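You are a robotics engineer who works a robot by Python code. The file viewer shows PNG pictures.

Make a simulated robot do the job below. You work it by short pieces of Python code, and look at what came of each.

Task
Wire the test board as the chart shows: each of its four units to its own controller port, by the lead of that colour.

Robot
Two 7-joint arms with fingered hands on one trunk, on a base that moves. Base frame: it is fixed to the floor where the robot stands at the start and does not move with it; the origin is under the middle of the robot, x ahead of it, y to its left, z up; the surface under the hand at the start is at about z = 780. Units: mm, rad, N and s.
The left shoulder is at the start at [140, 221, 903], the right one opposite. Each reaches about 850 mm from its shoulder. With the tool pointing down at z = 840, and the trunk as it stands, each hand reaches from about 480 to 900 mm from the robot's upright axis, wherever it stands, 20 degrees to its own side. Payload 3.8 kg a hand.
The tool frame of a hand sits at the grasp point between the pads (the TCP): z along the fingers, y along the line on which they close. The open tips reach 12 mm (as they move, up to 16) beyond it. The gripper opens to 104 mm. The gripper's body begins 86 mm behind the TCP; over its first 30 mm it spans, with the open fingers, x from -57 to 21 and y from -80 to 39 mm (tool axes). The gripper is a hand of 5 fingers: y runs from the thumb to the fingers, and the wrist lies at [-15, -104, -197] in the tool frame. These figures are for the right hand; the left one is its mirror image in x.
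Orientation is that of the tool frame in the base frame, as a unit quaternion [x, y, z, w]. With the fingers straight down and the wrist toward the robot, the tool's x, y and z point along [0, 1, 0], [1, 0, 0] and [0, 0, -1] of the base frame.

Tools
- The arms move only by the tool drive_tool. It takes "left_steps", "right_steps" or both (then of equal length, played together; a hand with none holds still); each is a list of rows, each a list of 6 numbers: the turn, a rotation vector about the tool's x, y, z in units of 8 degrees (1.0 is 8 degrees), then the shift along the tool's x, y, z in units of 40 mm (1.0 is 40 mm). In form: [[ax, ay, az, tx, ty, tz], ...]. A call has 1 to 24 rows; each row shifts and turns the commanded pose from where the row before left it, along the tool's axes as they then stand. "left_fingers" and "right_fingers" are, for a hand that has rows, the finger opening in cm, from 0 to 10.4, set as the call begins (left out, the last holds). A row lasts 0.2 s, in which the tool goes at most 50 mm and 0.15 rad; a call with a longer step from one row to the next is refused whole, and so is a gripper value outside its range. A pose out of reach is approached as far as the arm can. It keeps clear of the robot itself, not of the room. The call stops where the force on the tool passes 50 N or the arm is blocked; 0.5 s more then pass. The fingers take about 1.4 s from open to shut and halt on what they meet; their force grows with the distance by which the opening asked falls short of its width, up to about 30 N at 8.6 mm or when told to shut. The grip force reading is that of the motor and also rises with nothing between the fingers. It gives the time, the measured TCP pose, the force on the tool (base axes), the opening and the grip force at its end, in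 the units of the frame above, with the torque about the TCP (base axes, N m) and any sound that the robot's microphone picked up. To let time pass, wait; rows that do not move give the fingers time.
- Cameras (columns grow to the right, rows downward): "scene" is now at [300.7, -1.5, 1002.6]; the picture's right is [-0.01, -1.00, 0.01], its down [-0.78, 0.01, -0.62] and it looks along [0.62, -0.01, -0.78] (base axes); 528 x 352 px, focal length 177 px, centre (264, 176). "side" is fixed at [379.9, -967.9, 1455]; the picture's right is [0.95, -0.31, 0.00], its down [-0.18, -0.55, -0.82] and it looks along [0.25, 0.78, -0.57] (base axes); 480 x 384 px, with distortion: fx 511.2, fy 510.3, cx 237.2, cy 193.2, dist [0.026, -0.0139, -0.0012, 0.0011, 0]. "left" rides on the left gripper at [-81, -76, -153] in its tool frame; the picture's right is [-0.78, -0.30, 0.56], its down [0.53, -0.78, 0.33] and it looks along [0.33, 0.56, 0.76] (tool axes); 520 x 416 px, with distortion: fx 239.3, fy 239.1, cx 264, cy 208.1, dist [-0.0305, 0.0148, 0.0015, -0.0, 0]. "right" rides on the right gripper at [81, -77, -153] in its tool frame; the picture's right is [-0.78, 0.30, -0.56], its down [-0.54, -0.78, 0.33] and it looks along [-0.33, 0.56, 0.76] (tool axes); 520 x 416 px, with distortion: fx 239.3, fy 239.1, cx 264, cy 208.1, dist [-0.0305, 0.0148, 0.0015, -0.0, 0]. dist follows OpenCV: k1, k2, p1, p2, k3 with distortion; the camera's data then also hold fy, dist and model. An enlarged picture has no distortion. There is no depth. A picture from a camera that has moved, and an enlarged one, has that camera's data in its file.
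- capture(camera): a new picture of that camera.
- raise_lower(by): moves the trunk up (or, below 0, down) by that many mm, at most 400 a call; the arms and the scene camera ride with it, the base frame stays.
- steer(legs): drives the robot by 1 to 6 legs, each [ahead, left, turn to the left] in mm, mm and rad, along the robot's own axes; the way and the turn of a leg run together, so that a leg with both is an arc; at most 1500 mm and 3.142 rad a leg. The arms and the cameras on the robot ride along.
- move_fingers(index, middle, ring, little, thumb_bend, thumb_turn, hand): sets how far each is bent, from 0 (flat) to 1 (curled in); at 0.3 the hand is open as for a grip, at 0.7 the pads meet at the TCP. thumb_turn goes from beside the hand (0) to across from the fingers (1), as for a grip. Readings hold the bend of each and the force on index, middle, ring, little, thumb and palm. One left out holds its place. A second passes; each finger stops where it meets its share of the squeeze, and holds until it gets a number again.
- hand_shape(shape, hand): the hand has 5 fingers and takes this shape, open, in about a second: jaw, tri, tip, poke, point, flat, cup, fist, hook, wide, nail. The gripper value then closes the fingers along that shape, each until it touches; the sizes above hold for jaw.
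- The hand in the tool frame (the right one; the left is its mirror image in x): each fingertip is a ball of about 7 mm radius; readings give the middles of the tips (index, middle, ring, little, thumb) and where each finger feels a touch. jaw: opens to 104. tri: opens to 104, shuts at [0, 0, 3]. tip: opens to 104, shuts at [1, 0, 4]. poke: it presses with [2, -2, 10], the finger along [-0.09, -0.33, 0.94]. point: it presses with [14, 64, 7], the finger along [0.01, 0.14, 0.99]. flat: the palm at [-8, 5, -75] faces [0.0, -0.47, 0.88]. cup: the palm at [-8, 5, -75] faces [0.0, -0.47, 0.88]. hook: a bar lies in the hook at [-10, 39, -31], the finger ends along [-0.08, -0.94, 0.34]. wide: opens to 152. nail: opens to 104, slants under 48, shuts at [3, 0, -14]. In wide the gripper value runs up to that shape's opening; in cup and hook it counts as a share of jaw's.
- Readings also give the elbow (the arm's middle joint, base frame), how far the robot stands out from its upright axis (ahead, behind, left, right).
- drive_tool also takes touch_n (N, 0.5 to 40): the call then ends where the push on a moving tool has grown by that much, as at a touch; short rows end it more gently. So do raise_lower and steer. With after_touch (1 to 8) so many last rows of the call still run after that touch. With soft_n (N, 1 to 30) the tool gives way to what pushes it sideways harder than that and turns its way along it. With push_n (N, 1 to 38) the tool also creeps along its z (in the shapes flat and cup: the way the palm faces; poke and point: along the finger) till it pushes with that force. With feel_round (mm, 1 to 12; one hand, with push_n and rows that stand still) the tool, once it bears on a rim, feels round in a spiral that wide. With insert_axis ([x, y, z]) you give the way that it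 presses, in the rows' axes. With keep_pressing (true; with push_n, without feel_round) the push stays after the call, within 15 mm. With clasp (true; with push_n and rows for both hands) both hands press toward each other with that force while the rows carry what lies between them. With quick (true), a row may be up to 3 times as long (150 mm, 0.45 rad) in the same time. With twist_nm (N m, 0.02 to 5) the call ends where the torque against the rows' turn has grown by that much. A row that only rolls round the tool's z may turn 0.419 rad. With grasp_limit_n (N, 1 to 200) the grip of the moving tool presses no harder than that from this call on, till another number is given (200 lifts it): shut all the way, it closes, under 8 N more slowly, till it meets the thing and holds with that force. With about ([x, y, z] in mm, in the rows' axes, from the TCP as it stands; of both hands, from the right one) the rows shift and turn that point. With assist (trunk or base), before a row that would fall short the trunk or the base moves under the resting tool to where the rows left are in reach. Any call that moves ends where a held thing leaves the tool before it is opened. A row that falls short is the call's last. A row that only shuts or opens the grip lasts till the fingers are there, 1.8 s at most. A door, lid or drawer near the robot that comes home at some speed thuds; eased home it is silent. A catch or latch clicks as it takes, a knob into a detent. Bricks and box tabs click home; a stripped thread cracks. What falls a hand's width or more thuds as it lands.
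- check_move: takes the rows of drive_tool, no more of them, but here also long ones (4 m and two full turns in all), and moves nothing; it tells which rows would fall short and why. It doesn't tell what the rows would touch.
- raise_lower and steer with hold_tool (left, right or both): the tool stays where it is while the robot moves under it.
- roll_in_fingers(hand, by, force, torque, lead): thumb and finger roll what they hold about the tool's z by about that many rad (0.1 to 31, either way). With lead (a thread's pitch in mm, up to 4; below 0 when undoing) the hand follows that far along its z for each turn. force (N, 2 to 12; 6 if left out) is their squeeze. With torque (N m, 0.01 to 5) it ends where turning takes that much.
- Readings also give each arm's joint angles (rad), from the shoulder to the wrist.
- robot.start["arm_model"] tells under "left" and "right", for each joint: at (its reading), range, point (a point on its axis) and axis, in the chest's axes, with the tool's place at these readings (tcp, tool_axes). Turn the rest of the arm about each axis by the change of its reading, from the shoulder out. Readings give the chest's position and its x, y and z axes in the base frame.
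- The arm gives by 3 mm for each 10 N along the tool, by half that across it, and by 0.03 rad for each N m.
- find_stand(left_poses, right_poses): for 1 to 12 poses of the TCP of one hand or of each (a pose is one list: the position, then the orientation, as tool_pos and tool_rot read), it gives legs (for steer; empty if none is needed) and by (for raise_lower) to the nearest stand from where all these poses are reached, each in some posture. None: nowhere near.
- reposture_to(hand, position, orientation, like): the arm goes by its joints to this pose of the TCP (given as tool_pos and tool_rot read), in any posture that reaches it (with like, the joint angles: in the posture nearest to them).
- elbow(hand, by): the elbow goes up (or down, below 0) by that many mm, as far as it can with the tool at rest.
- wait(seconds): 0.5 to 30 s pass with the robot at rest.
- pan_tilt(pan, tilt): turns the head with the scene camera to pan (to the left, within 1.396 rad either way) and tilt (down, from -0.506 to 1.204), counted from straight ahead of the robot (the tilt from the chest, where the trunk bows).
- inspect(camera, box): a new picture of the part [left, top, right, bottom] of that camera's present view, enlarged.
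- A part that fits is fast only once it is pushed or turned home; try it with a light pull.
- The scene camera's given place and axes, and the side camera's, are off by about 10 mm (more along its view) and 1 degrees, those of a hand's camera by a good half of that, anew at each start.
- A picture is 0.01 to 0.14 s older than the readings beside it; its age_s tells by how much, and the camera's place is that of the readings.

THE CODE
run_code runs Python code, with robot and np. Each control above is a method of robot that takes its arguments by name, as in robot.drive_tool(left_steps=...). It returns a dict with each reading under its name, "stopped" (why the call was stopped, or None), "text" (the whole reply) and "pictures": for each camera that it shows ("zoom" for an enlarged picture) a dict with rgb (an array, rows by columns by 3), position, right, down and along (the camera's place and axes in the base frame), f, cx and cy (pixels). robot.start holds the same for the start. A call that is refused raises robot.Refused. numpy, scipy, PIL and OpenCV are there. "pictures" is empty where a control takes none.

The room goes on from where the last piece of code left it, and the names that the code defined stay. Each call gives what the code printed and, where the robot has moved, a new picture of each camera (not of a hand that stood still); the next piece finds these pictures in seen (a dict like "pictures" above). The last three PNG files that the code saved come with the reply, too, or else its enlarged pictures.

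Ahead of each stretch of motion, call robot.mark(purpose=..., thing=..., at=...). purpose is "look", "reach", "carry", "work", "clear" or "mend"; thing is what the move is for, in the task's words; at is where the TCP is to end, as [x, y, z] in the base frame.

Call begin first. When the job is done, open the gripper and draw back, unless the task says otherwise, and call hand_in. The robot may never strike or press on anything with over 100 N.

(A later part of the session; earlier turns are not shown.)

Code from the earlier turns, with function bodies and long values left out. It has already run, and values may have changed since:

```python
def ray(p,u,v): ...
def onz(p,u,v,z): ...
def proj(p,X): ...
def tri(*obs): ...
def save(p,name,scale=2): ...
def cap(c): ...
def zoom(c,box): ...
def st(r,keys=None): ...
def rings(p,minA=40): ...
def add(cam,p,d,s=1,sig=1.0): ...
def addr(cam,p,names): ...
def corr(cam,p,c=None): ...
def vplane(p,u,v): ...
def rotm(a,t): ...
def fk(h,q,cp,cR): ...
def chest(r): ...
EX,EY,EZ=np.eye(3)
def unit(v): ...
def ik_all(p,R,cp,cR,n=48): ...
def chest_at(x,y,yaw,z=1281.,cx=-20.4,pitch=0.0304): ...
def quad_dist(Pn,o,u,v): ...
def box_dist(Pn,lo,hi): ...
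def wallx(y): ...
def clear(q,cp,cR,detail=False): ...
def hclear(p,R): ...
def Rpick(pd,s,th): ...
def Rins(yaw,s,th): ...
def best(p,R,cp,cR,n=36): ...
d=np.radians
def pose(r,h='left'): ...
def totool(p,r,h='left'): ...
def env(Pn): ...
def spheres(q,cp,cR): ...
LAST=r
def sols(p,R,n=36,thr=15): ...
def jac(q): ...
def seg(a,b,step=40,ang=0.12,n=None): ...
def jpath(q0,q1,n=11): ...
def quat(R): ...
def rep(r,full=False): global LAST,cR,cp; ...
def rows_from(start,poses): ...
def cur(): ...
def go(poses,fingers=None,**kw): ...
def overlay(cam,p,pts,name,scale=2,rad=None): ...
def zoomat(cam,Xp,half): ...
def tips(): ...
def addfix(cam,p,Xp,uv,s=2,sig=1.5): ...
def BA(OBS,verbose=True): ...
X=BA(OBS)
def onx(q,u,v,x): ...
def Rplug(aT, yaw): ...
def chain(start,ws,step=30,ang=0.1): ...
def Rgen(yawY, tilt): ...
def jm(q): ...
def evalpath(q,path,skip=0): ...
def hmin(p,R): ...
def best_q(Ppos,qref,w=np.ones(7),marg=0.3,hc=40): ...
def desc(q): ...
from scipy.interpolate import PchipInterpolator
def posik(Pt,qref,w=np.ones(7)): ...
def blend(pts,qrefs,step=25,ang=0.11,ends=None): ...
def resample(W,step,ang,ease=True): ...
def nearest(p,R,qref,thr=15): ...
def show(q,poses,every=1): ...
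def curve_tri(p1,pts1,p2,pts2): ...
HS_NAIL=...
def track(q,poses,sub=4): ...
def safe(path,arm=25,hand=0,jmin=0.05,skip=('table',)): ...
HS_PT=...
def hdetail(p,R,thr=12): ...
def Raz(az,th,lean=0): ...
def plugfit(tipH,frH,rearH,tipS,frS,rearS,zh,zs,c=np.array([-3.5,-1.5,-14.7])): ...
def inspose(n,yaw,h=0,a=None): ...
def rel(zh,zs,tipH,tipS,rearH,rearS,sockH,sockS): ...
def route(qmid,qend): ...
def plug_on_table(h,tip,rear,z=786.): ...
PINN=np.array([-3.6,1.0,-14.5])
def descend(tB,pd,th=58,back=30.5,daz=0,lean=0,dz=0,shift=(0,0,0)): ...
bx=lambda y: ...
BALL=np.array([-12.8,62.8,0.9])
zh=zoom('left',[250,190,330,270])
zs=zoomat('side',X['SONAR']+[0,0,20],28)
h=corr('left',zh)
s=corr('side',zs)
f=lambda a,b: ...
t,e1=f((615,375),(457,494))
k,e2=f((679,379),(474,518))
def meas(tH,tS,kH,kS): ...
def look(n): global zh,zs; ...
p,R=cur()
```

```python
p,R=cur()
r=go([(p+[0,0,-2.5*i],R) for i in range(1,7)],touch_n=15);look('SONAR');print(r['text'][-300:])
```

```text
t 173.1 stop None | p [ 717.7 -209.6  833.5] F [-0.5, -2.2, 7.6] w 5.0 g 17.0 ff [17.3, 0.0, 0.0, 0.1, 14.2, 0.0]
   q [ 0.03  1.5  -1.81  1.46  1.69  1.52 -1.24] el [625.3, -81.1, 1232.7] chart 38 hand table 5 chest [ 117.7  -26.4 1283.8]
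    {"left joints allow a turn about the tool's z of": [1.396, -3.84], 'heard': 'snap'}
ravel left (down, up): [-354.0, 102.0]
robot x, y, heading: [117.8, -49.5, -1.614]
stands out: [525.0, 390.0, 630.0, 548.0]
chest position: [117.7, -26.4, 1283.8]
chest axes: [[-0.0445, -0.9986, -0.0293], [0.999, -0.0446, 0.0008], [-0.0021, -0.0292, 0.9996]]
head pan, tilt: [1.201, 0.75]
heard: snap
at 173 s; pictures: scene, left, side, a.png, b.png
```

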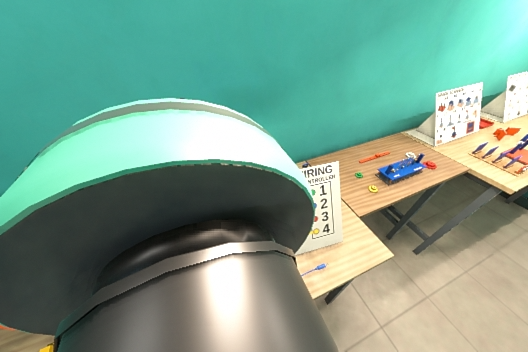

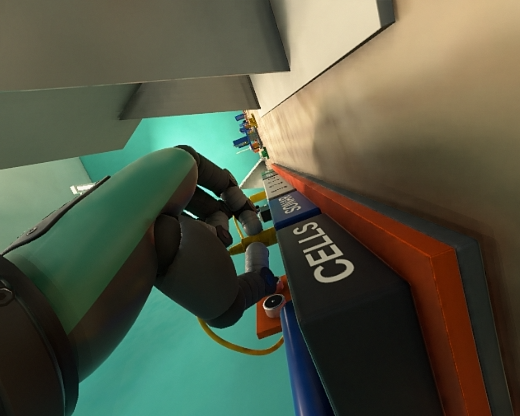

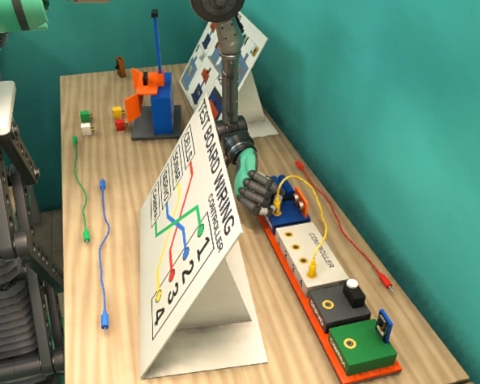

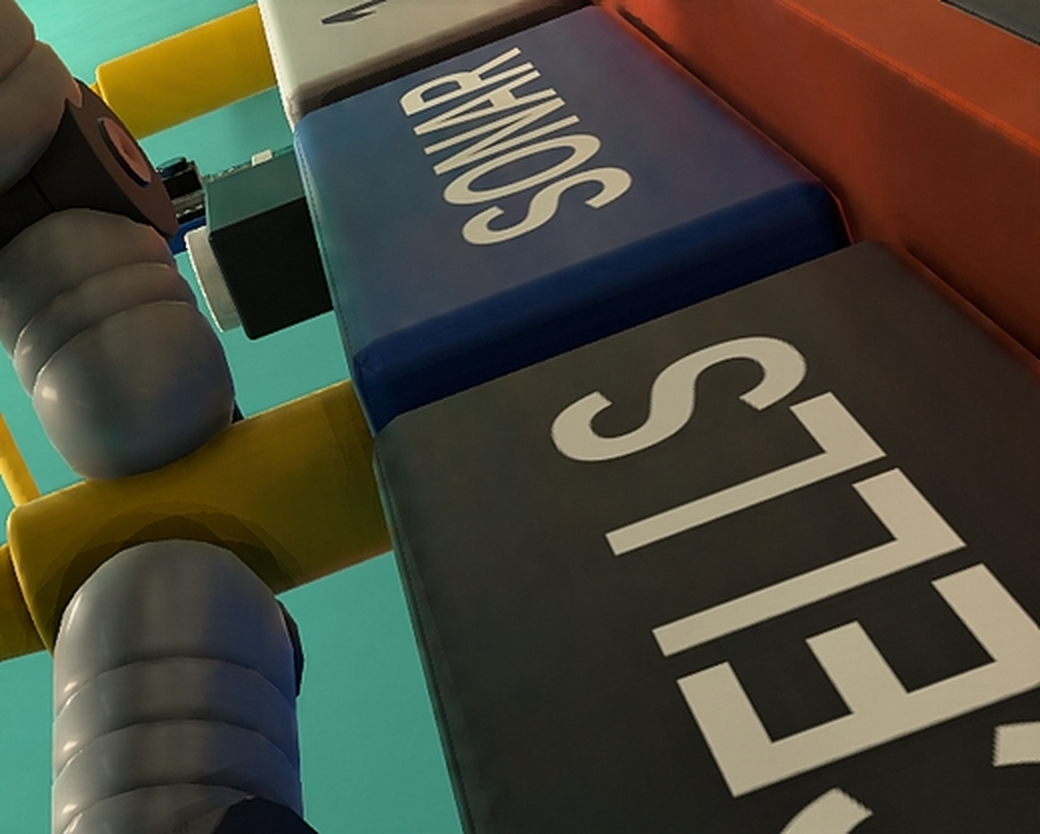

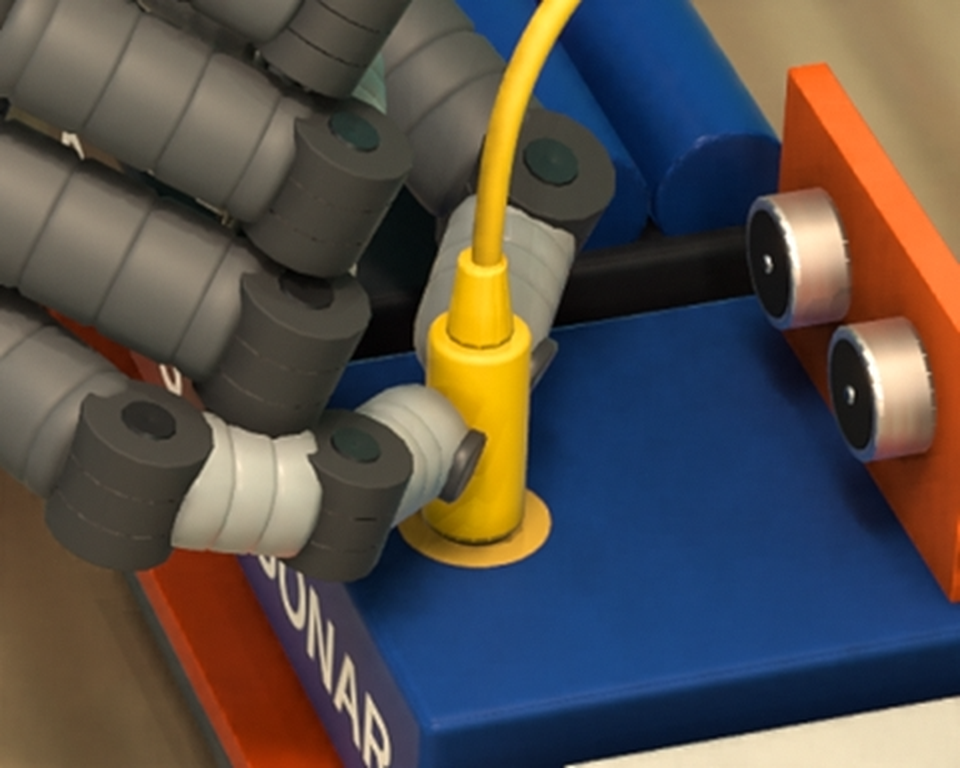

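```python
p,R=cur()
r=go([(p+[0,0,2.0*i],R) for i in range(1,4)]+[(p+[0,0,6],R)]*2);look('SONAR')
```

```text
t 174.1 stop None | p [ 718.3 -211.   834.6] F [-1.0, -1.2, -4.1] w 4.7 g 17.6 ff [15.0, 0.0, 0.0, 0.0, 14.1, 0.1]
   q [ 0.03  1.51 -1.81  1.47  1.68  1.52 -1.25] el [627.7, -79.5, 1235.5] chart 38 hand table 7 chest [ 119.1  -27.1 1284.2]
    {"left joints allow a turn about the tool's z of": [1.396, -3.84]}
at 174 s; pictures: scene, side, a.png, b.png
```

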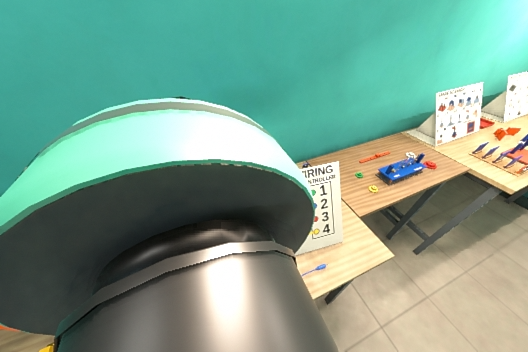

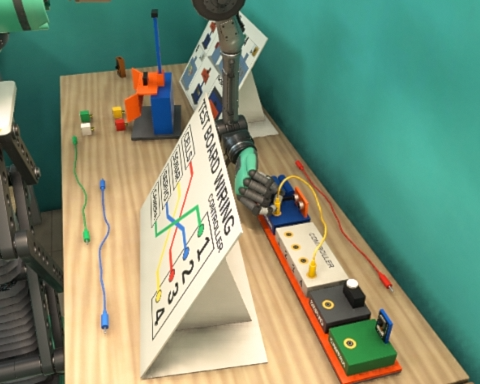

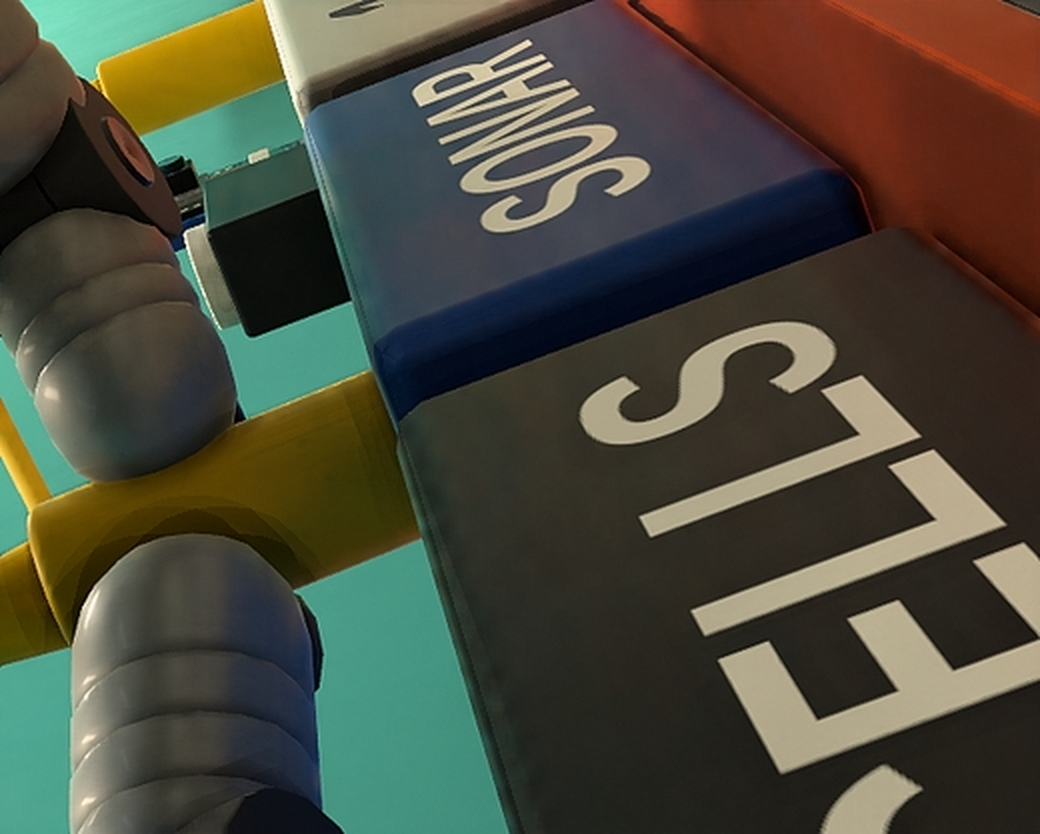

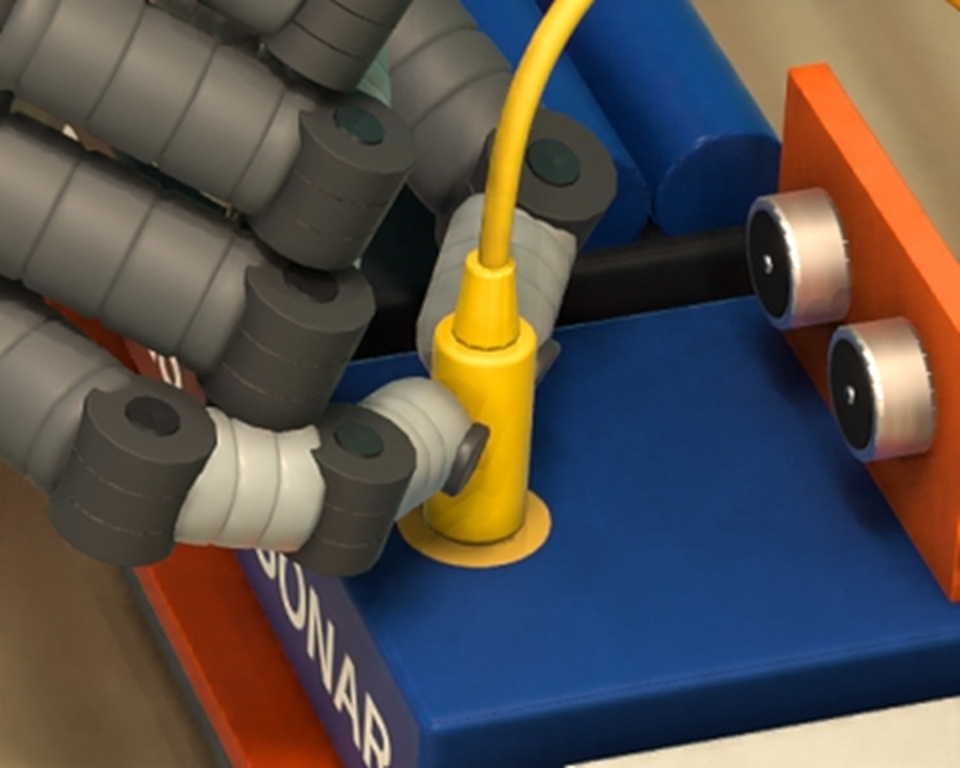

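```python
HS=HS_NAIL
p,R=cur();e=np.array([np.cos(d(-47)),np.sin(d(-47)),0])
print(hclear(p,R),hdetail(p,R))
p1=p-e*24+[0,0,30];p2=p-e*22+[0,0,85]
path=[(p+[0,0,-1],R)]*2+chain((p,R),[(p-e*12+[0,0,8],R),(p1,R),(p2,R)],step=16)
show(LAST['left_joint angles'],path,2)
```

```text
{'chart': 85, 'gusset': 93, 'wall': 151, 'table': 7, 'board': 9, 'parts': 10, 'chart2': 148, 'scanner': 194} [('table', [-87.6, -88.0, -168.0], 7), ('board', [-2.0, -38.0, -21.0], 9), ('board', [-3.0, 36.0, -16.0], 12), ('parts', [-2.0, -42.0, -38.0], 12), ('parts', [-2.0, -38.0, -21.0], 10)]
0 [ 718. -211.  834.] [ 0.03  1.51 -1.81  1.46  1.68  1.51 -1.25] el [ 628.  -82. 1236.] chart 38 hand table 6 pin 138 -89 err 0.0
2 [ 710. -202.  843.] [ 0.02  1.54 -1.82  1.52  1.68  1.54 -1.28] el [ 629.  -82. 1244.] chart 39 hand parts 13 pin 138 -89 err 0.0
4 [ 702. -193.  865.] [ 0.01  1.61 -1.83  1.62  1.66  1.56 -1.31] el [ 631.  -81. 1265.] chart 45 hand parts 33 pin 138 -89 err 0.0
6 [ 703. -194.  892.] [ 0.01  1.7  -1.83  1.71  1.64  1.56 -1.31] el [ 632.  -82. 1293.] chart 50 hand chart 48 pin 138 -89 err 0.0
8 [ 703. -195.  920.] [ 0.    1.79 -1.83  1.79  1.61  1.56 -1.3 ] el [ 629.  -83. 1320.] chart 58 hand chart 37 pin 138 -89 err 0.0
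at 174 s; pictures: none, as the robot has not moved
```

```python
robot.mark(purpose='clear',thing='yellow plug in the SONAR socket',at=[float(v) for v in p2])
r=go([(p+[0,0,-1.5],R)]*2,fingers=2.4)
p,R=cur()
r=go(resample([(p,R)]+chain((p,R),[(p-e*12+[0,0,8],R),(p1,R),(p2,R)],step=8),20,0.1))
save(cap('side'),'/tmp/c.png');save(cap('left'),'/tmp/a.png');save(zoom('side',[240,140,440,300]),'/tmp/b.png')
```

```text
t 175.0 stop None | p [ 718.6 -209.8  836.4] F [-0.2, 0.6, -0.4] w 13.5 g 0.0 ff [0.0, 0.0, 0.0, 0.1, 0.0, 0.1]
   q [ 0.03  1.51 -1.81  1.47  1.68  1.52 -1.25] el [627.7, -79.5, 1235.5] chart 39 hand table 9 chest [ 118.8  -26.9 1284.2]
    {"left joints allow a turn about the tool's z of": [1.396, -3.84]}
t 176.9 stop None | p [ 703.  -193.6  918.2] F [0.3, 0.4, -0.8] w 25.0 g 0.0 ff [0.0, 0.1, 0.0, 0.1, 0.0, 0.0]
   q [-0.01  1.79 -1.82  1.79  1.62  1.56 -1.3 ] el [631.3, -84.2, 1313.1] chart 57 hand chart 37 chest [ 118.6  -26.9 1284.2]
    {"left joints allow a turn about the tool's z of": [1.571, -0.698]}
at 177 s; pictures: scene, left, side, c.png, a.png, b.png
```

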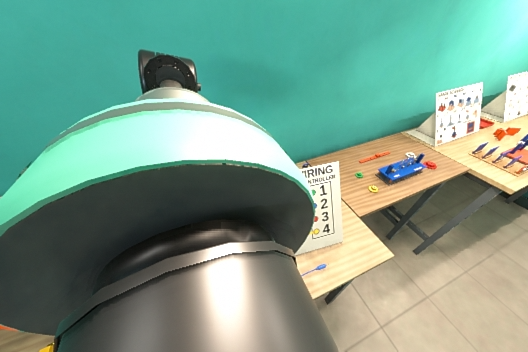

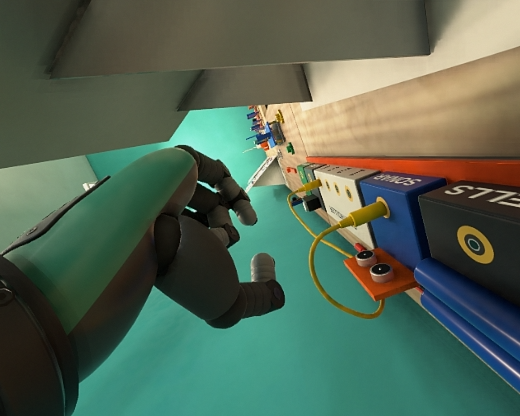

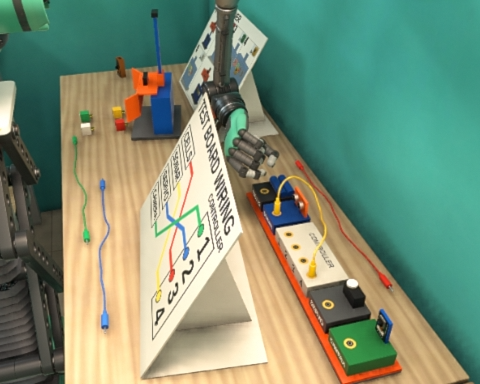

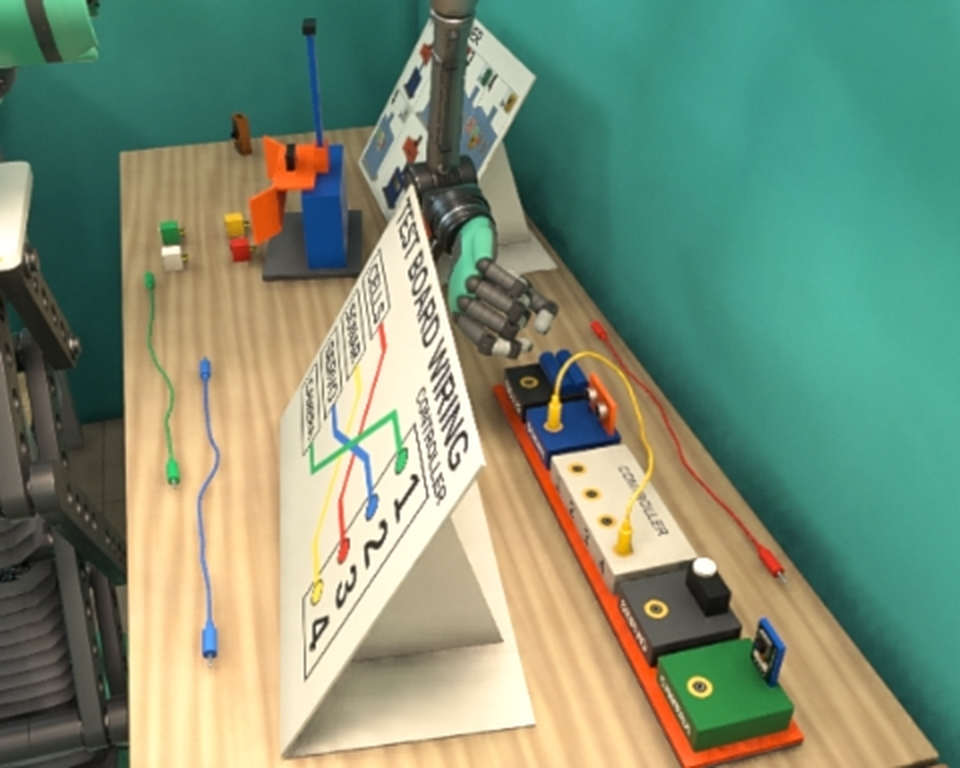

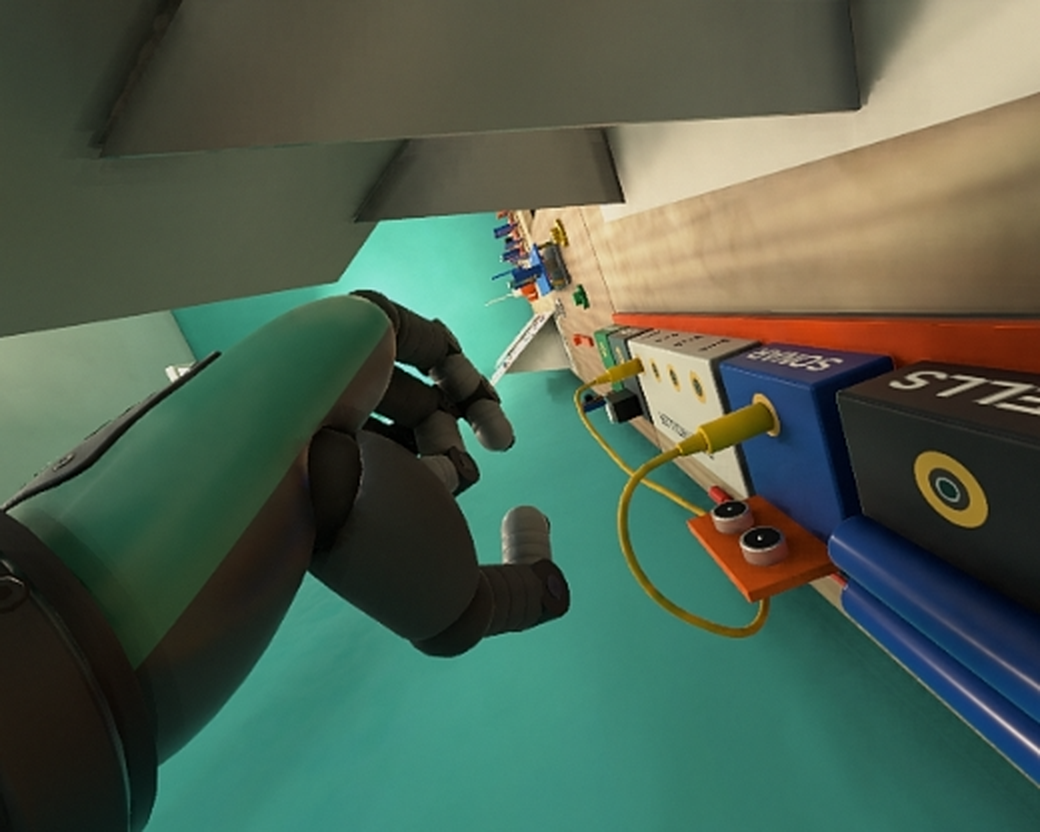

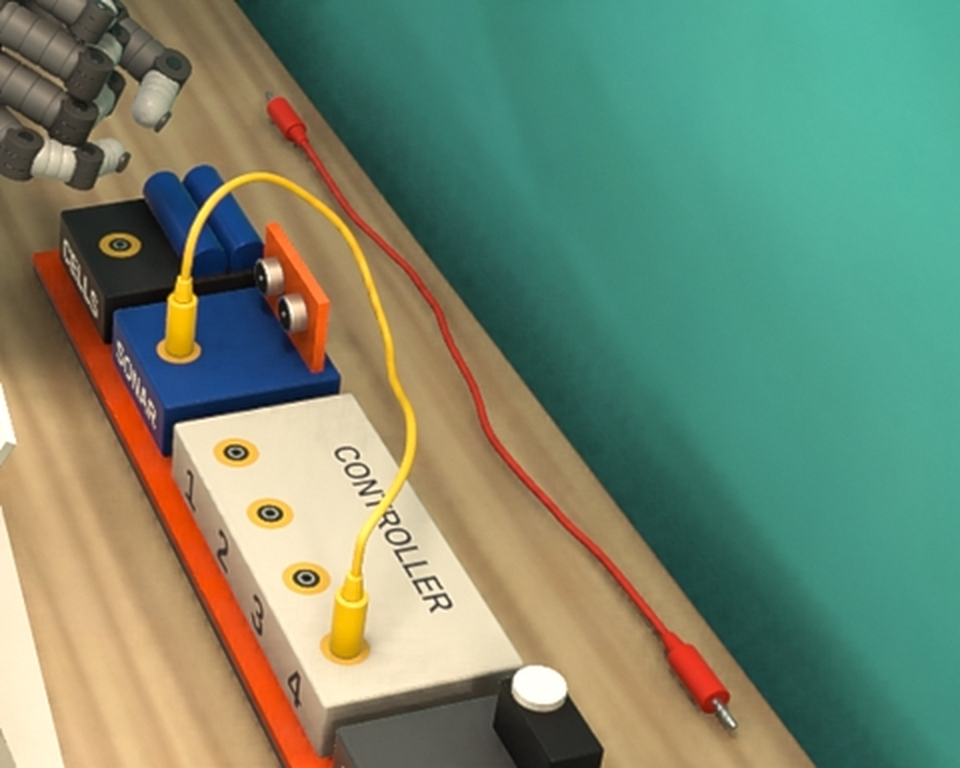

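```python
print(HS_NAIL);print(HS_PT)
zs=zoom('side',[240,140,440,300]);zh=zoom('left',[260,160,460,320]);save(zh,'/tmp/a.png');save(zs,'/tmp/b.png')
```

```text
[[  15.  -104.  -197.    48. ]
 [  15.   -71.  -153.    46. ]
 [  15.   -35.  -118.    32. ]
 [  -8.    33.   -80.    10. ]
 [  10.    32.   -78.    10. ]
 [  40.    25.   -82.    12. ]
 [ -87.6  -88.  -168.    26. ]
 [  -3.   -33.   -78.    15. ]
 [  -2.   -45.   -56.    11. ]
 [  -2.   -42.   -38.     9. ]
 [  -2.   -38.   -21.     9. ]
 [  -3.    51.   -36.     9. ]
 [  -3.    36.   -16.     8. ]
 [  10.    34.   -27.     9. ]
 [  26.    31.   -35.     9. ]
 [  42.    25.   -45.     9. ]
 [  42.     0.   -45.     8. ]]
[[  15.  -104.  -197.    48. ]
 [  15.   -71.  -153.    46. ]
 [  15.   -35.  -118.    32. ]
 [  -8.    33.   -80.    10. ]
 [  10.    32.   -78.    10. ]
 [  40.    25.   -82.    12. ]
 [ -87.6  -88.  -168.    26. ]
 [ -15.   -10.   -75.    15. ]
 [ -22.     0.   -52.    11. ]
 [ -22.    18.   -27.     9. ]
 [ -12.    58.   -38.     9. ]
 [ -13.    65.   -16.     8. ]
 [  10.    28.   -27.     9. ]
 [  26.    25.   -35.     9. ]
 [  42.    20.   -45.     9. ]
 [  42.     0.   -45.     8. ]]
at 177 s; pictures: a.png, b.png
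```

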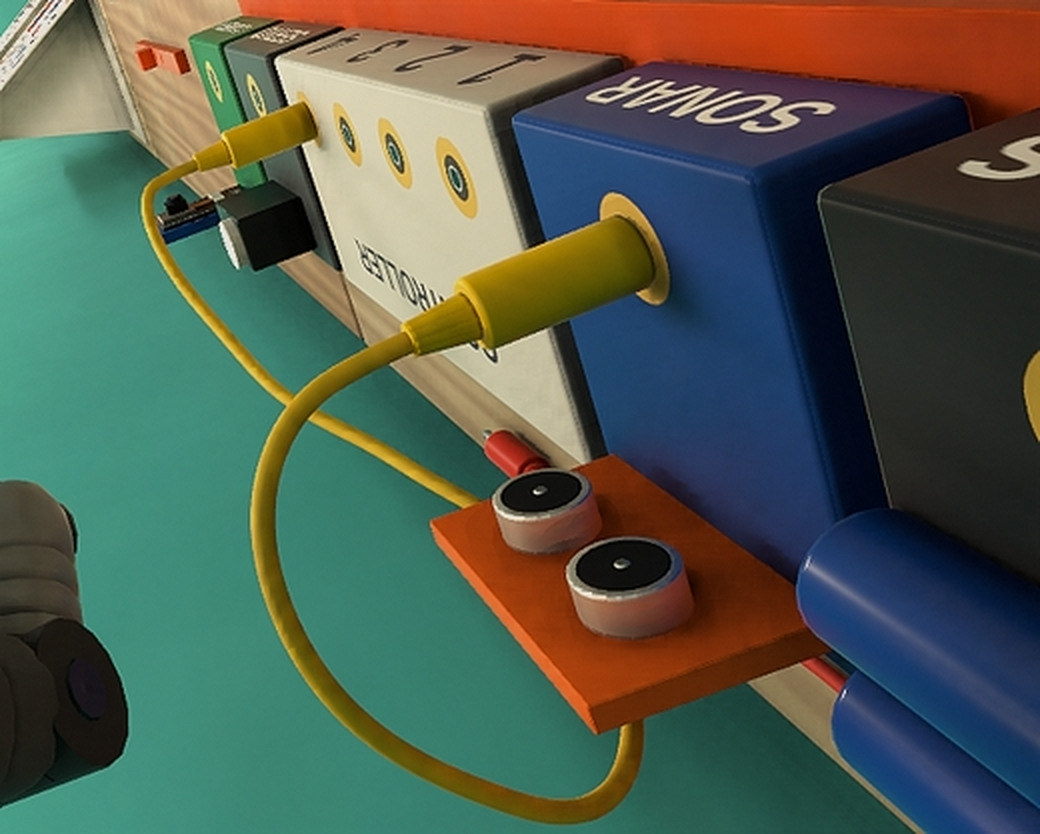

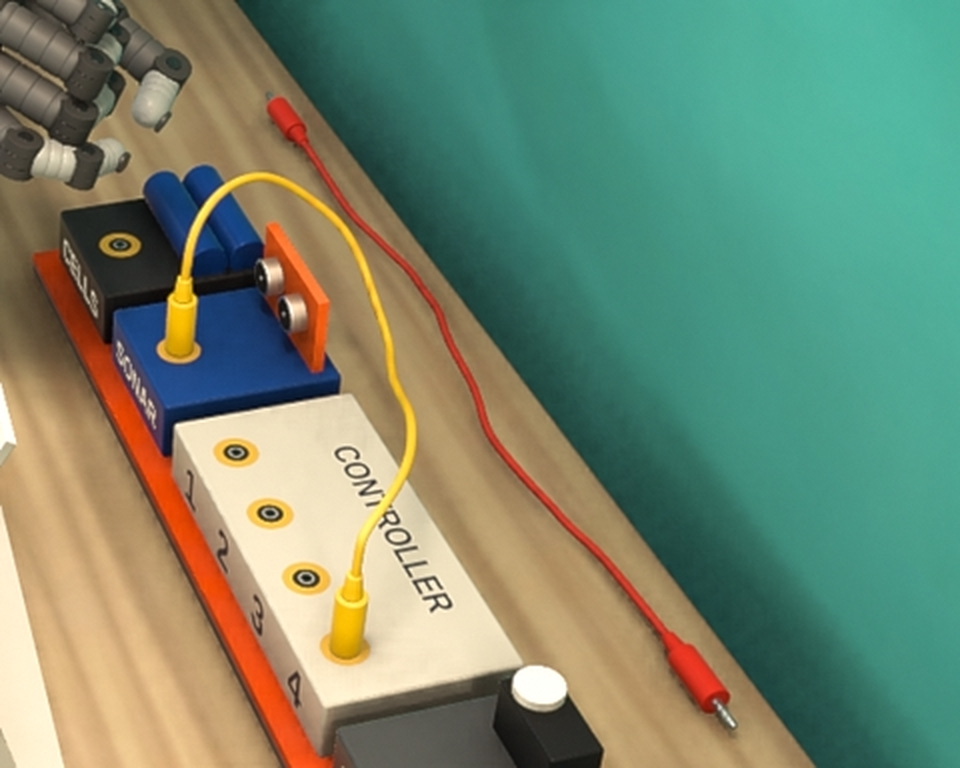

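```python
h=corr('left',zh);s=corr('side',zs)
A_s=[(352,575),(362,540),(385,503),(405,470),(412,430),(395,380),(385,330),(370,285),(352,238)]
print('p4 half');curve_tri(h,[(195,163),(150,190),(160,250),(210,320),(270,385),(340,428),(410,468),(470,502)],s,A_s)
B_s=[(184,278),(192,235),(215,198),(255,177),(300,190),(335,218),(352,238),(370,285),(385,330)]
print('sonar half');curve_tri(h,[(410,340),(330,380),(275,450),(265,550),(310,665),(400,750),(500,797),(580,810),(625,770),(632,728)],s,B_s)
tR,pdR=plug_on_table(s,(735,728),(668,637))
for u in [(640,598),(590,545),(540,495),(490,435),(470,380),(440,315),(405,265),(350,212),(305,143),(268,94)]: print(onz(s,u[0]/2,u[1]/2,783))
```

```text
p4 half
   [ 703.7  -385.13  856.51] [0.0, 0.0]
   [ 706.42 -385.56  871.72] [0.1, 0.1]
   [ 722.03 -372.74  876.02] [0.0, 0.0]
   [ 740.62 -349.76  871.34] [0.0, 0.0]
   [ 754.47 -322.07  865.11] [0.0, 0.0]
   [ 763.28 -301.04  855.38] [0.0, 0.0]
   [ 770.91 -283.64  846.37] [0.0, 0.0]
   [ 776.94 -270.64  839.27] [0.0, 0.0]
sonar half
   [ 713.45 -201.29  856.72] [0.0, 0.0]
   [ 714.97 -201.55  869.97] [0.1, 0.1]
   [ 721.25 -198.51  881.79] [0.0, 0.0]
   [ 765.57 -259.62  884.68] [0.0, 0.0]
   [ 749.21 -186.67  888.85] [0.0, 0.0]
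   [ 768.44 -189.    880.35] [0.2, 0.2]
   [ 767.52 -171.12  872.05] [0.0, 0.0]
   [ 761.23 -156.42  866.08] [0.0, 0.0]
   [ 794.24 -201.14  846.25] [0.0, 0.0]
   [ 794.67 -210.49  840.14] [0.0, 0.0]
tip [ 837.96 -438.94  786.  ] len 49.5 az -92.1
[ 842.94 -364.62  783.  ]
[ 839.92 -331.06  783.  ]
[ 835.82 -297.36  783.  ]
[ 834.64 -255.93  783.  ]
[ 844.21 -219.16  783.  ]
[ 853.55 -171.87  783.  ]
[ 855.93 -131.31  783.  ]
[850.44 -82.94 783.  ]
[855.42 -19.43 783.  ]
[856.74  29.92 783.  ]
at 177 s; pictures: none, as the robot has not moved
```

```python
def densify(pts,r,step=6):
    pts=np.array(pts,float);s=np.r_[0,np.cumsum(np.linalg.norm(np.diff(pts,axis=0),axis=1))];S=np.arange(0,s[-1],step)
    return np.c_[PchipInterpolator(s,pts)(S),np.full(len(S),r)]
def plugsph(n): return np.array([[*X[n][:2],z,r] for z,r in((826,6),(833,6),(841,6),(848,4),(854,3))])
LEADS={'yellow':np.r_[plugsph('p4'),plugsph('SONAR'),densify([(703,-385,857),(706,-385,872),(722,-373,876),(741,-350,871),(754,-322,865),(763,-301,855),(771,-284,846),(777,-270,839),(790,-235,833),(794,-205,843),(785,-190,865),(768,-189,880),(749,-187,889),(733,-192,889),(721,-198,882),(715,-201,870),(713,-201,857)],2)]}
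if 'env0' not in globals(): env0=env
def env(Pn):
    D=env0(Pn)
    for k,S in LEADS.items(): D[k]=(np.linalg.norm(Pn[:,None,:]-S[None,:,:3],axis=2)-S[None,:,3]).min(1)
    return D
HS=HS_NAIL
for az in (-95,-105,-115,-125,-135):
    for x in (800,808,816,824):
        Rn=Raz(d(az),d(58));pn=np.array([x,-410,790.])-Rn@PINN;c=hclear(pn,Rn)
        print(az,x,{k:c[k] for k in('wall','board','parts','yellow','table')})
```

```text
-95 800 {'wall': 22, 'board': -9, 'parts': 34, 'yellow': -13, 'table': 2}
-95 808 {'wall': 14, 'board': -7, 'parts': 35, 'yellow': -14, 'table': 2}
-95 816 {'wall': 6, 'board': 0, 'parts': 38, 'yellow': -15, 'table': 2}
-95 824 {'wall': -2, 'board': 8, 'parts': 40, 'yellow': -14, 'table': 2}
-105 800 {'wall': 21, 'board': -9, 'parts': 31, 'yellow': -12, 'table': 2}
-105 808 {'wall': 13, 'board': -3, 'parts': 31, 'yellow': -11, 'table': 2}
-105 816 {'wall': 5, 'board': 5, 'parts': 32, 'yellow': -9, 'table': 2}
-105 824 {'wall': -3, 'board': 13, 'parts': 34, 'yellow': -6, 'table': 2}
-115 800 {'wall': 19, 'board': -4, 'parts': 27, 'yellow': -6, 'table': 2}
-115 808 {'wall': 11, 'board': 3, 'parts': 29, 'yellow': -3, 'table': 2}
-115 816 {'wall': 3, 'board': 11, 'parts': 32, 'yellow': 1, 'table': 2}
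-115 824 {'wall': -5, 'board': 19, 'parts': 34, 'yellow': 6, 'table': 2}
-125 800 {'wall': 10, 'board': 1, 'parts': 31, 'yellow': 4, 'table': 2}
-125 808 {'wall': 2, 'board': 9, 'parts': 35, 'yellow': 9, 'table': 2}
-125 816 {'wall': -6, 'board': 17, 'parts': 38, 'yellow': 14, 'table': 2}
-125 824 {'wall': -14, 'board': 25, 'parts': 41, 'yellow': 20, 'table': 2}
-135 800 {'wall': 2, 'board': 5, 'parts': 42, 'yellow': 17, 'table': 2}
-135 808 {'wall': -6, 'board': 13, 'parts': 47, 'yellow': 23, 'table': 2}
-135 816 {'wall': -14, 'board': 21, 'parts': 51, 'yellow': 29, 'table': 2}
-135 824 {'wall': -22, 'board': 29, 'parts': 56, 'yellow': 36, 'table': 2}
at 177 s; pictures: none, as the robot has not moved
```

```python
HS=HS_PT
def Rsw(yaw,tilt,lean): return rotm(EY,d(lean))@Rgen(d(yaw),d(tilt))
for nm,b in (('start',[856,-417,789.]),('end',[815,-414,789.])):
    res=[]
    for yaw in (-10,-16,-24,-32,-40):
        for tilt in (-10,-18,-25,-32):
            for lean in (-10,-5,0,5,10,15,20):
                R_=Rsw(yaw,tilt,-lean);c=hclear(np.array(b)-R_@BALL,R_)
                res.append((min(c['wall'],c['board'],c['parts'],c['yellow']+8),yaw,tilt,lean,{k:c[k] for k in('wall','board','parts','yellow','table')}))
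    res.sort(key=lambda x:-x[0]);print(nm)
    for x in res[:8]: print('  ',x)
    print([x for x in res if x[1:3]==(-16,-25)])
```

```text
start
   (15, -32, -10, 5, {'wall': 15, 'board': 29, 'parts': 47, 'yellow': 13, 'table': 17})
   (15, -40, -10, 10, {'wall': 15, 'board': 29, 'parts': 35, 'yellow': 13, 'table': 17})
   (14, -10, -10, 0, {'wall': 14, 'board': 29, 'parts': 43, 'yellow': 6, 'table': 17})
   (14, -16, -10, 0, {'wall': 14, 'board': 30, 'parts': 48, 'yellow': 9, 'table': 17})
   (14, -24, -10, 0, {'wall': 14, 'board': 32, 'parts': 56, 'yellow': 15, 'table': 17})
   (14, -32, -18, 5, {'wall': 14, 'board': 33, 'parts': 31, 'yellow': 14, 'table': 16})
   (14, -40, -18, 15, {'wall': 14, 'board': 28, 'parts': 16, 'yellow': 8, 'table': 16})
   (13, -10, -10, -5, {'wall': 13, 'board': 36, 'parts': 46, 'yellow': 18, 'table': 16})
[(12, -16, -25, -5, {'wall': 12, 'board': 38, 'parts': 41, 'yellow': 11, 'table': 15}), (10, -16, -25, -10, {'wall': 10, 'board': 45, 'parts': 48, 'yellow': 21, 'table': 14}), (9, -16, -25, 0, {'wall': 13, 'board': 32, 'parts': 34, 'yellow': 1, 'table': 15}), (-2, -16, -25, 5, {'wall': 14, 'board': 25, 'parts': 27, 'yellow': -10, 'table': 12}), (-12, -16, -25, 10, {'wall': 16, 'board': 17, 'parts': 22, 'yellow': -20, 'table': 10}), (-17, -16, -25, 20, {'wall': 19, 'board': 0, 'parts': 18, 'yellow': -25, 'table': 3}), (-21, -16, -25, 15, {'wall': 17, 'board': 9, 'parts': 19, 'yellow': -29, 'table': 7})]
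end
   (19, -40, -32, -10, {'wall': 23, 'board': 20, 'parts': 19, 'yellow': 17, 'table': 7})
   (18, -40, -25, -10, {'wall': 25, 'board': 18, 'parts': 29, 'yellow': 20, 'table': 14})
   (16, -40, -18, -10, {'wall': 27, 'board': 16, 'parts': 40, 'yellow': 22, 'table': 15})
   (15, -32, -25, -10, {'wall': 37, 'board': 15, 'parts': 29, 'yellow': 11, 'table': 14})
   (15, -40, -25, -5, {'wall': 29, 'board': 15, 'parts': 23, 'yellow': 13, 'table': 15})
   (14, -32, -32, -10, {'wall': 36, 'board': 16, 'parts': 14, 'yellow': 6, 'table': 9})
   (14, -40, -10, -10, {'wall': 31, 'board': 14, 'parts': 53, 'yellow': 22, 'table': 16})
   (13, -32, -18, -10, {'wall': 39, 'board': 13, 'parts': 44, 'yellow': 14, 'table': 15})
[(6, -16, -25, -10, {'wall': 52, 'board': 6, 'parts': 42, 'yellow': -1, 'table': 14}), (1, -16, -25, -5, {'wall': 53, 'board': 3, 'parts': 41, 'yellow': -7, 'table': 15}), (-1, -16, -25, 5, {'wall': 56, 'board': 0, 'parts': 37, 'yellow': -9, 'table': 12}), (-2, -16, -25, 0, {'wall': 54, 'board': 2, 'parts': 39, 'yellow': -10, 'table': 15}), (-3, -16, -25, 10, {'wall': 57, 'board': -3, 'parts': 38, 'yellow': -5, 'table': 10}), (-9, -16, -25, 15, {'wall': 58, 'board': -9, 'parts': 38, 'yellow': 1, 'table': 7}), (-11, -16, -25, 20, {'wall': 60, 'board': -11, 'parts': 38, 'yellow': 8, 'table': 3})]
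at 177 s; pictures: none, as the robot has not moved
```

```python
R0s=Rsw(-22,-20,5);R1s=Rsw(-28,-22,10)
b0=np.array([857,-417,789.]);b1=np.array([815,-414,789.])
S0=(b0-R0s@BALL,R0s);S1=(b1-R1s@BALL,R1s)
print(S0[0],hclear(*S0));print(S1[0],hclear(*S1))
for c,q in sorted(sols(*S0,n=60),key=lambda x:x[1][0])[::3]: print(int(c),q,round(jm(q),2))
```

```text
[ 803.29 -382.04  790.15] {'chart': 137, 'gusset': 127, 'wall': 11, 'table': 16, 'board': 41, 'parts': 47, 'chart2': 393, 'scanner': 464, 'yellow': 22}
[ 765.35 -373.74  793.73] {'chart': 127, 'gusset': 124, 'wall': 44, 'table': 15, 'board': 12, 'parts': 38, 'chart2': 373, 'scanner': 443, 'yellow': 8}
63 [-0.59  1.22  0.01  1.16  1.   -0.26  1.34] 0.56
71 [-0.58  1.28 -0.08  1.16 -2.17  0.22 -1.68] 0.57
43 [-0.57  1.1   0.16  1.16  1.   -0.36  1.15] 0.59
77 [-0.55  1.34 -0.2   1.16 -2.25  0.17 -1.51] 0.6
21 [-0.51  0.98  0.28  1.16  0.97 -0.45  0.99] 0.64
83 [-0.46  1.4  -0.37  1.16 -2.4   0.13 -1.27] 0.46
91 [ 0.27  1.49 -1.27  1.16 -0.01 -0.09  2.81] 0.19
23 [ 1.25  0.55  2.38  1.16 -0.62 -0.8  -1.1 ] 0.19
32 [1.3  0.6  2.44 1.16 2.47 0.77 1.98] 0.13
50 [ 1.39  0.69  2.55  1.16 -0.75 -0.7  -1.28] 0.01
87 [ 2.89  1.69  2.47  1.16 -2.69  0.1  -0.89] 0.07
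at 177 s; pictures: none, as the robot has not moved
```

```python
p,R=cur();q=np.array(LAST['left_joint angles'])
A0=(S0[0]+[0,0,45],R0s)
Rn=Raz(d(-115),d(58));pn=np.array([811,-410,790.])-Rn@PINN
for qref in ([-0.5,1.35,-0.2,1.25,0.9,-0.15,1.5],[0.1,1.5,-1.1,1.25,0.3,-0.05,2.3],[-0.2,1.5,-0.7,1.25,0.6,0.0,1.9]):
    qA=track(posik(A0[0],np.array(qref)),[A0],10)[-1]
    pts=[p,[728,-235,985],[765,-320,975],[795,-375,900],A0[0]]
    HS=HS_PT
    path=blend(pts,[q,None,0.35*q+0.65*qA,None,qA],step=34,ang=0.135,ends=(R,R0s))
    e=evalpath(q,path);print(len(path),e)
    sw=chain(A0,[S0,S1,(S1[0]+[4,0,75],R1s)],step=10);e2=evalpath(e['q'],sw);print('   sweep',e2)
    HS=HS_NAIL
    pk=chain(sw[-1],[(pn+[0,0,60],Rn),(pn,Rn)],step=10);e3=evalpath(e2['q'],pk);print('   pick',e3)
HS=HS_PT
```

```text
23 {'jm': np.float64(0.23), 'arm': 62, 'hand': 11, 'err': np.float64(0.0), 'q': array([-0.92,  1.85, -0.39,  1.32,  2.22,  0.21,  0.96])}
   sweep {'jm': np.float64(0.0), 'arm': 88, 'hand': 8, 'err': np.float64(24.6), 'q': array([-0.07,  1.8 , -1.05,  1.46,  1.51,  0.14,  1.45])}
   pick {'jm': np.float64(0.8), 'arm': 60, 'hand': -2, 'err': np.float64(0.0), 'q': array([ 0.09,  1.31, -1.01,  0.93,  1.44,  0.18,  1.27])}
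23 {'jm': np.float64(0.28), 'arm': 62, 'hand': 11, 'err': np.float64(0.0), 'q': array([-0.87,  1.82, -0.4 ,  1.32,  2.28,  0.19,  0.87])}
   sweep {'jm': np.float64(0.0), 'arm': 88, 'hand': 8, 'err': np.float64(19.4), 'q': array([ 0.23,  1.78, -1.27,  1.46,  1.34,  0.08,  1.54])}
   pick {'jm': np.float64(0.82), 'arm': 63, 'hand': -2, 'err': np.float64(0.0), 'q': array([ 0.38,  1.34, -1.44,  0.93,  1.6 ,  0.25,  1.25])}
22 {'jm': np.float64(0.33), 'arm': 62, 'hand': 11, 'err': np.float64(0.0), 'q': array([-0.83,  1.8 , -0.41,  1.32,  2.33,  0.17,  0.77])}
   sweep {'jm': np.float64(0.0), 'arm': 88, 'hand': 8, 'err': np.float64(18.0), 'q': array([ 0.15,  1.78, -1.21,  1.46,  1.4 ,  0.1 ,  1.5 ])}
   pick {'jm': np.float64(0.82), 'arm': 62, 'hand': -2, 'err': np.float64(0.0), 'q': array([ 0.28,  1.33, -1.29,  0.93,  1.55,  0.23,  1.25])}
at 177 s; pictures: none, as the robot has not moved
```

```python
qs=show(q,path+sw,2)
```

```text
0 [ 704. -195.  925.] [-0.01  1.82 -1.82  1.79  1.58  1.55 -1.21] el [ 628.  -84. 1327.] chart 62 hand chart 39 pin 171 -86 err 0.0
2 [ 710. -204.  950.] [-0.04  1.93 -1.77  1.77  1.46  1.51 -0.86] el [ 621.  -88. 1360.] chart 84 hand chart 47 pin 168 -72 err 0.0
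4 [ 718. -217.  973.] [-0.08  2.04 -1.7   1.74  1.36  1.45 -0.46] el [ 611.  -96. 1389.] chart 115 hand chart 63 pin 165 -57 err 0.0
6 [ 727. -233.  985.] [-0.13  2.1  -1.6   1.7   1.3   1.36 -0.08] el [ 603. -107. 1405.] wall 120 hand chart 46 pin 165 -42 err 0.0
8 [ 737. -254.  984.] [-0.19  2.13 -1.49  1.65  1.29  1.25  0.27] el [ 599. -118. 1410.] wall 105 hand chart 54 pin 169 -30 err 0.0
10 [ 750. -285.  981.] [-0.25  2.14 -1.36  1.6   1.3   1.11  0.61] el [ 597. -130. 1409.] wall 95 hand wall 59 pin 177 -19 err 0.0
12 [ 763. -315.  976.] [-0.31  2.14 -1.25  1.55  1.32  0.96  0.91] el [ 597. -141. 1406.] wall 90 hand wall 52 pin -171 -11 err 0.0
14 [ 775. -340.  962.] [-0.37  2.12 -1.13  1.51  1.36  0.79  1.16] el [ 598. -150. 1396.] wall 90 hand wall 35 pin -158 -6 err 0.0
16 [ 787. -363.  931.] [-0.45  2.05 -0.98  1.45  1.41  0.58  1.35] el [ 605. -154. 1375.] wall 93 hand wall 20 pin -144 -2 err 0.0
18 [ 796. -376.  893.] [-0.49  1.94 -0.83  1.4   1.5   0.34  1.42] el [ 615. -147. 1346.] wall 100 hand wall 13 pin -130 0 err 0.0
20 [ 802. -382.  849.] [-0.59  1.79 -0.6   1.34  2.11  0.15  0.9 ] el [ 624. -136. 1307.] wall 112 hand wall 13 pin -116 0 err 0.0
22 [ 803. -382.  826.] [-0.92  1.77 -0.3   1.29  2.35  0.17  0.73] el [ 623. -145. 1288.] chart 110 hand wall 11 pin -113 0 err 0.0
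24 [ 803. -382.  808.] [-1.12  1.65  0.01  1.25  2.7   0.12  0.23] el [ 627. -123. 1266.] chart 101 hand wall 11 pin -113 0 err 3.6
26 [ 803. -382.  790.] [ 0.88  1.49 -1.95  1.16  2.75  0.1   0.13] el [ 625. -121. 1241.] chart 92 hand wall 11 pin -113 0 err 0.0
28 [ 784. -378.  792.] [ 0.58  1.52 -1.64  1.21  2.1   0.08  0.74] el [ 627. -110. 1245.] chart 90 hand yellow 14 pin -115 2 err 0.0
30 [ 765. -374.  794.] [ 0.48  1.55 -1.56  1.25  1.49  0.12  1.34] el [ 628. -106. 1250.] chart 88 hand yellow 8 pin -118 5 err 0.0
32 [ 766. -374.  812.] [ 0.5   1.6  -1.55  1.31  1.49  0.1   1.34] el [ 630.  -99. 1266.] chart 96 hand board 22 pin -118 5 err 0.0
34 [ 767. -374.  831.] [ 0.5   1.66 -1.53  1.36  1.44  0.08  1.38] el [ 631.  -92. 1281.] chart 103 hand yellow 32 pin -118 5 err 0.0
36 [ 768. -374.  850.] [ 0.47  1.71 -1.48  1.41  1.32  0.06  1.5 ] el [ 631.  -86. 1296.] chart 110 hand yellow 33 pin -118 5 err 0.0
38 [ 769. -374.  869.] [ 0.36  1.77 -1.37  1.46  1.21  0.06  1.64] el [ 630.  -85. 1313.] chart 119 hand wall 40 pin -118 5 err 0.0
at 177 s; pictures: none, as the robot has not moved
```

```python
def smooth(q,path):
    qs=np.array([q]+track(q,path,2));return np.abs(np.diff(qs,axis=0)).max(),qs
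res=[]
for (y0,t0,l0),(y1,t1,l1) in [((-24,-8,5),(-30,-10,10)),((-24,-8,0),(-32,-10,8)),((-16,-5,5),(-28,-8,12)),((-24,0,3),(-32,-5,10)),((-24,-12,8),(-28,-15,14)),((-10,-10,8),(-24,-12,15))]:
    R0s=Rsw(y0,t0,l0);R1s=Rsw(y1,t1,l1);S0=(b0-R0s@BALL,R0s);S1=(b1-R1s@BALL,R1s);A0=(S0[0]+[0,0,45],R0s)
    qA=track(posik(A0[0],np.array([-0.3,1.6,-0.8,1.3,1.5,0.4,1.2])),[A0],10)[-1]
    HS=HS_PT
    path=blend([p,[728,-235,985],[765,-320,975],A0[0]+[-6,6,65],A0[0]],[q,None,0.35*q+0.65*qA,None,qA],step=34,ang=0.135,ends=(R,R0s))
    sw=chain(A0,[S0,S1,(S1[0]+[4,0,75],R1s)],step=10)
    m,qs=smooth(q,path+sw);e=evalpath(q,path+sw)
    HS=HS_NAIL
    pk=chain(sw[-1],[(pn+[0,0,60],Rn),(pn,Rn)],step=10);m2,qs2=smooth(qs[-1],pk)
    HS=HS_PT
    c0=hclear(*S0);c1=hclear(*S1)
    print((y0,t0,l0),(y1,t1,l1),'maxdq',round(m,2),'minq6',qs[:,5].min().round(2),e,'| pick maxdq',round(m2,2),qs2[-1],'wall0',c0['wall'],'board1',c1['board'],'yel',c1['yellow'])
```

```text
(-24, -8, 5) (-30, -10, 10) maxdq 0.55 minq6 0.03 {'jm': np.float64(0.0), 'arm': 57, 'hand': -28, 'err': np.float64(18.0), 'q': array([-0.38,  1.9 , -0.78,  1.49,  2.85,  0.03,  0.08])} | pick maxdq 0.35 [ 0.62  1.33 -1.77  0.93  1.69  0.3   1.27] wall0 12 board1 10 yel 16
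(-24, -8, 0) (-32, -10, 8) maxdq 0.21 minq6 0.06 {'jm': np.float64(0.0), 'arm': 57, 'hand': -29, 'err': np.float64(25.3), 'q': array([-0.35,  1.89, -0.8 ,  1.5 ,  2.77,  0.06,  0.11])} | pick maxdq 0.29 [ 0.47  1.34 -1.56  0.93  1.64  0.27  1.26] wall0 13 board1 10 yel 13
(-16, -5, 5) (-28, -8, 12) maxdq 0.37 minq6 -0.01 {'jm': np.float64(0.0), 'arm': 57, 'hand': -29, 'err': np.float64(33.6), 'q': array([-0.51,  1.96, -0.7 ,  1.48,  2.8 , -0.01,  0.23])} | pick maxdq 0.35 [ 0.44  1.34 -1.52  0.93  1.62  0.26  1.26] wall0 12 board1 11 yel 19
(-24, 0, 3) (-32, -5, 10) maxdq 0.2 minq6 0.03 {'jm': np.float64(0.0), 'arm': 57, 'hand': -29, 'err': np.float64(32.0), 'q': array([-0.55,  1.98, -0.68,  1.49,  2.8 ,  0.03,  0.16])} | pick maxdq 0.32 [ 0.37  1.34 -1.43  0.93  1.6   0.25  1.25] wall0 13 board1 10 yel 18
(-24, -12, 8) (-28, -15, 14) maxdq 0.72 minq6 -0.09 {'jm': np.float64(0.0), 'arm': 58, 'hand': -14, 'err': np.float64(26.3), 'q': array([-0.02,  1.81, -1.02,  1.44,  2.85, -0.09,  0.05])} | pick maxdq 0.62 [ 1.12  1.24 -2.57  0.93  1.92  0.45  1.37] wall0 10 board1 14 yel 18
(-10, -10, 8) (-24, -12, 15) maxdq 0.65 minq6 -0.06 {'jm': np.float64(0.0), 'arm': 57, 'hand': -24, 'err': np.float64(29.0), 'q': array([-0.4 ,  1.91, -0.75,  1.46,  2.84, -0.06,  0.25])} | pick maxdq 0.54 [ 0.81  1.32 -2.05  0.93  1.77  0.34  1.29] wall0 11 board1 13 yel 20
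at 177 s; pictures: none, as the robot has not moved
```

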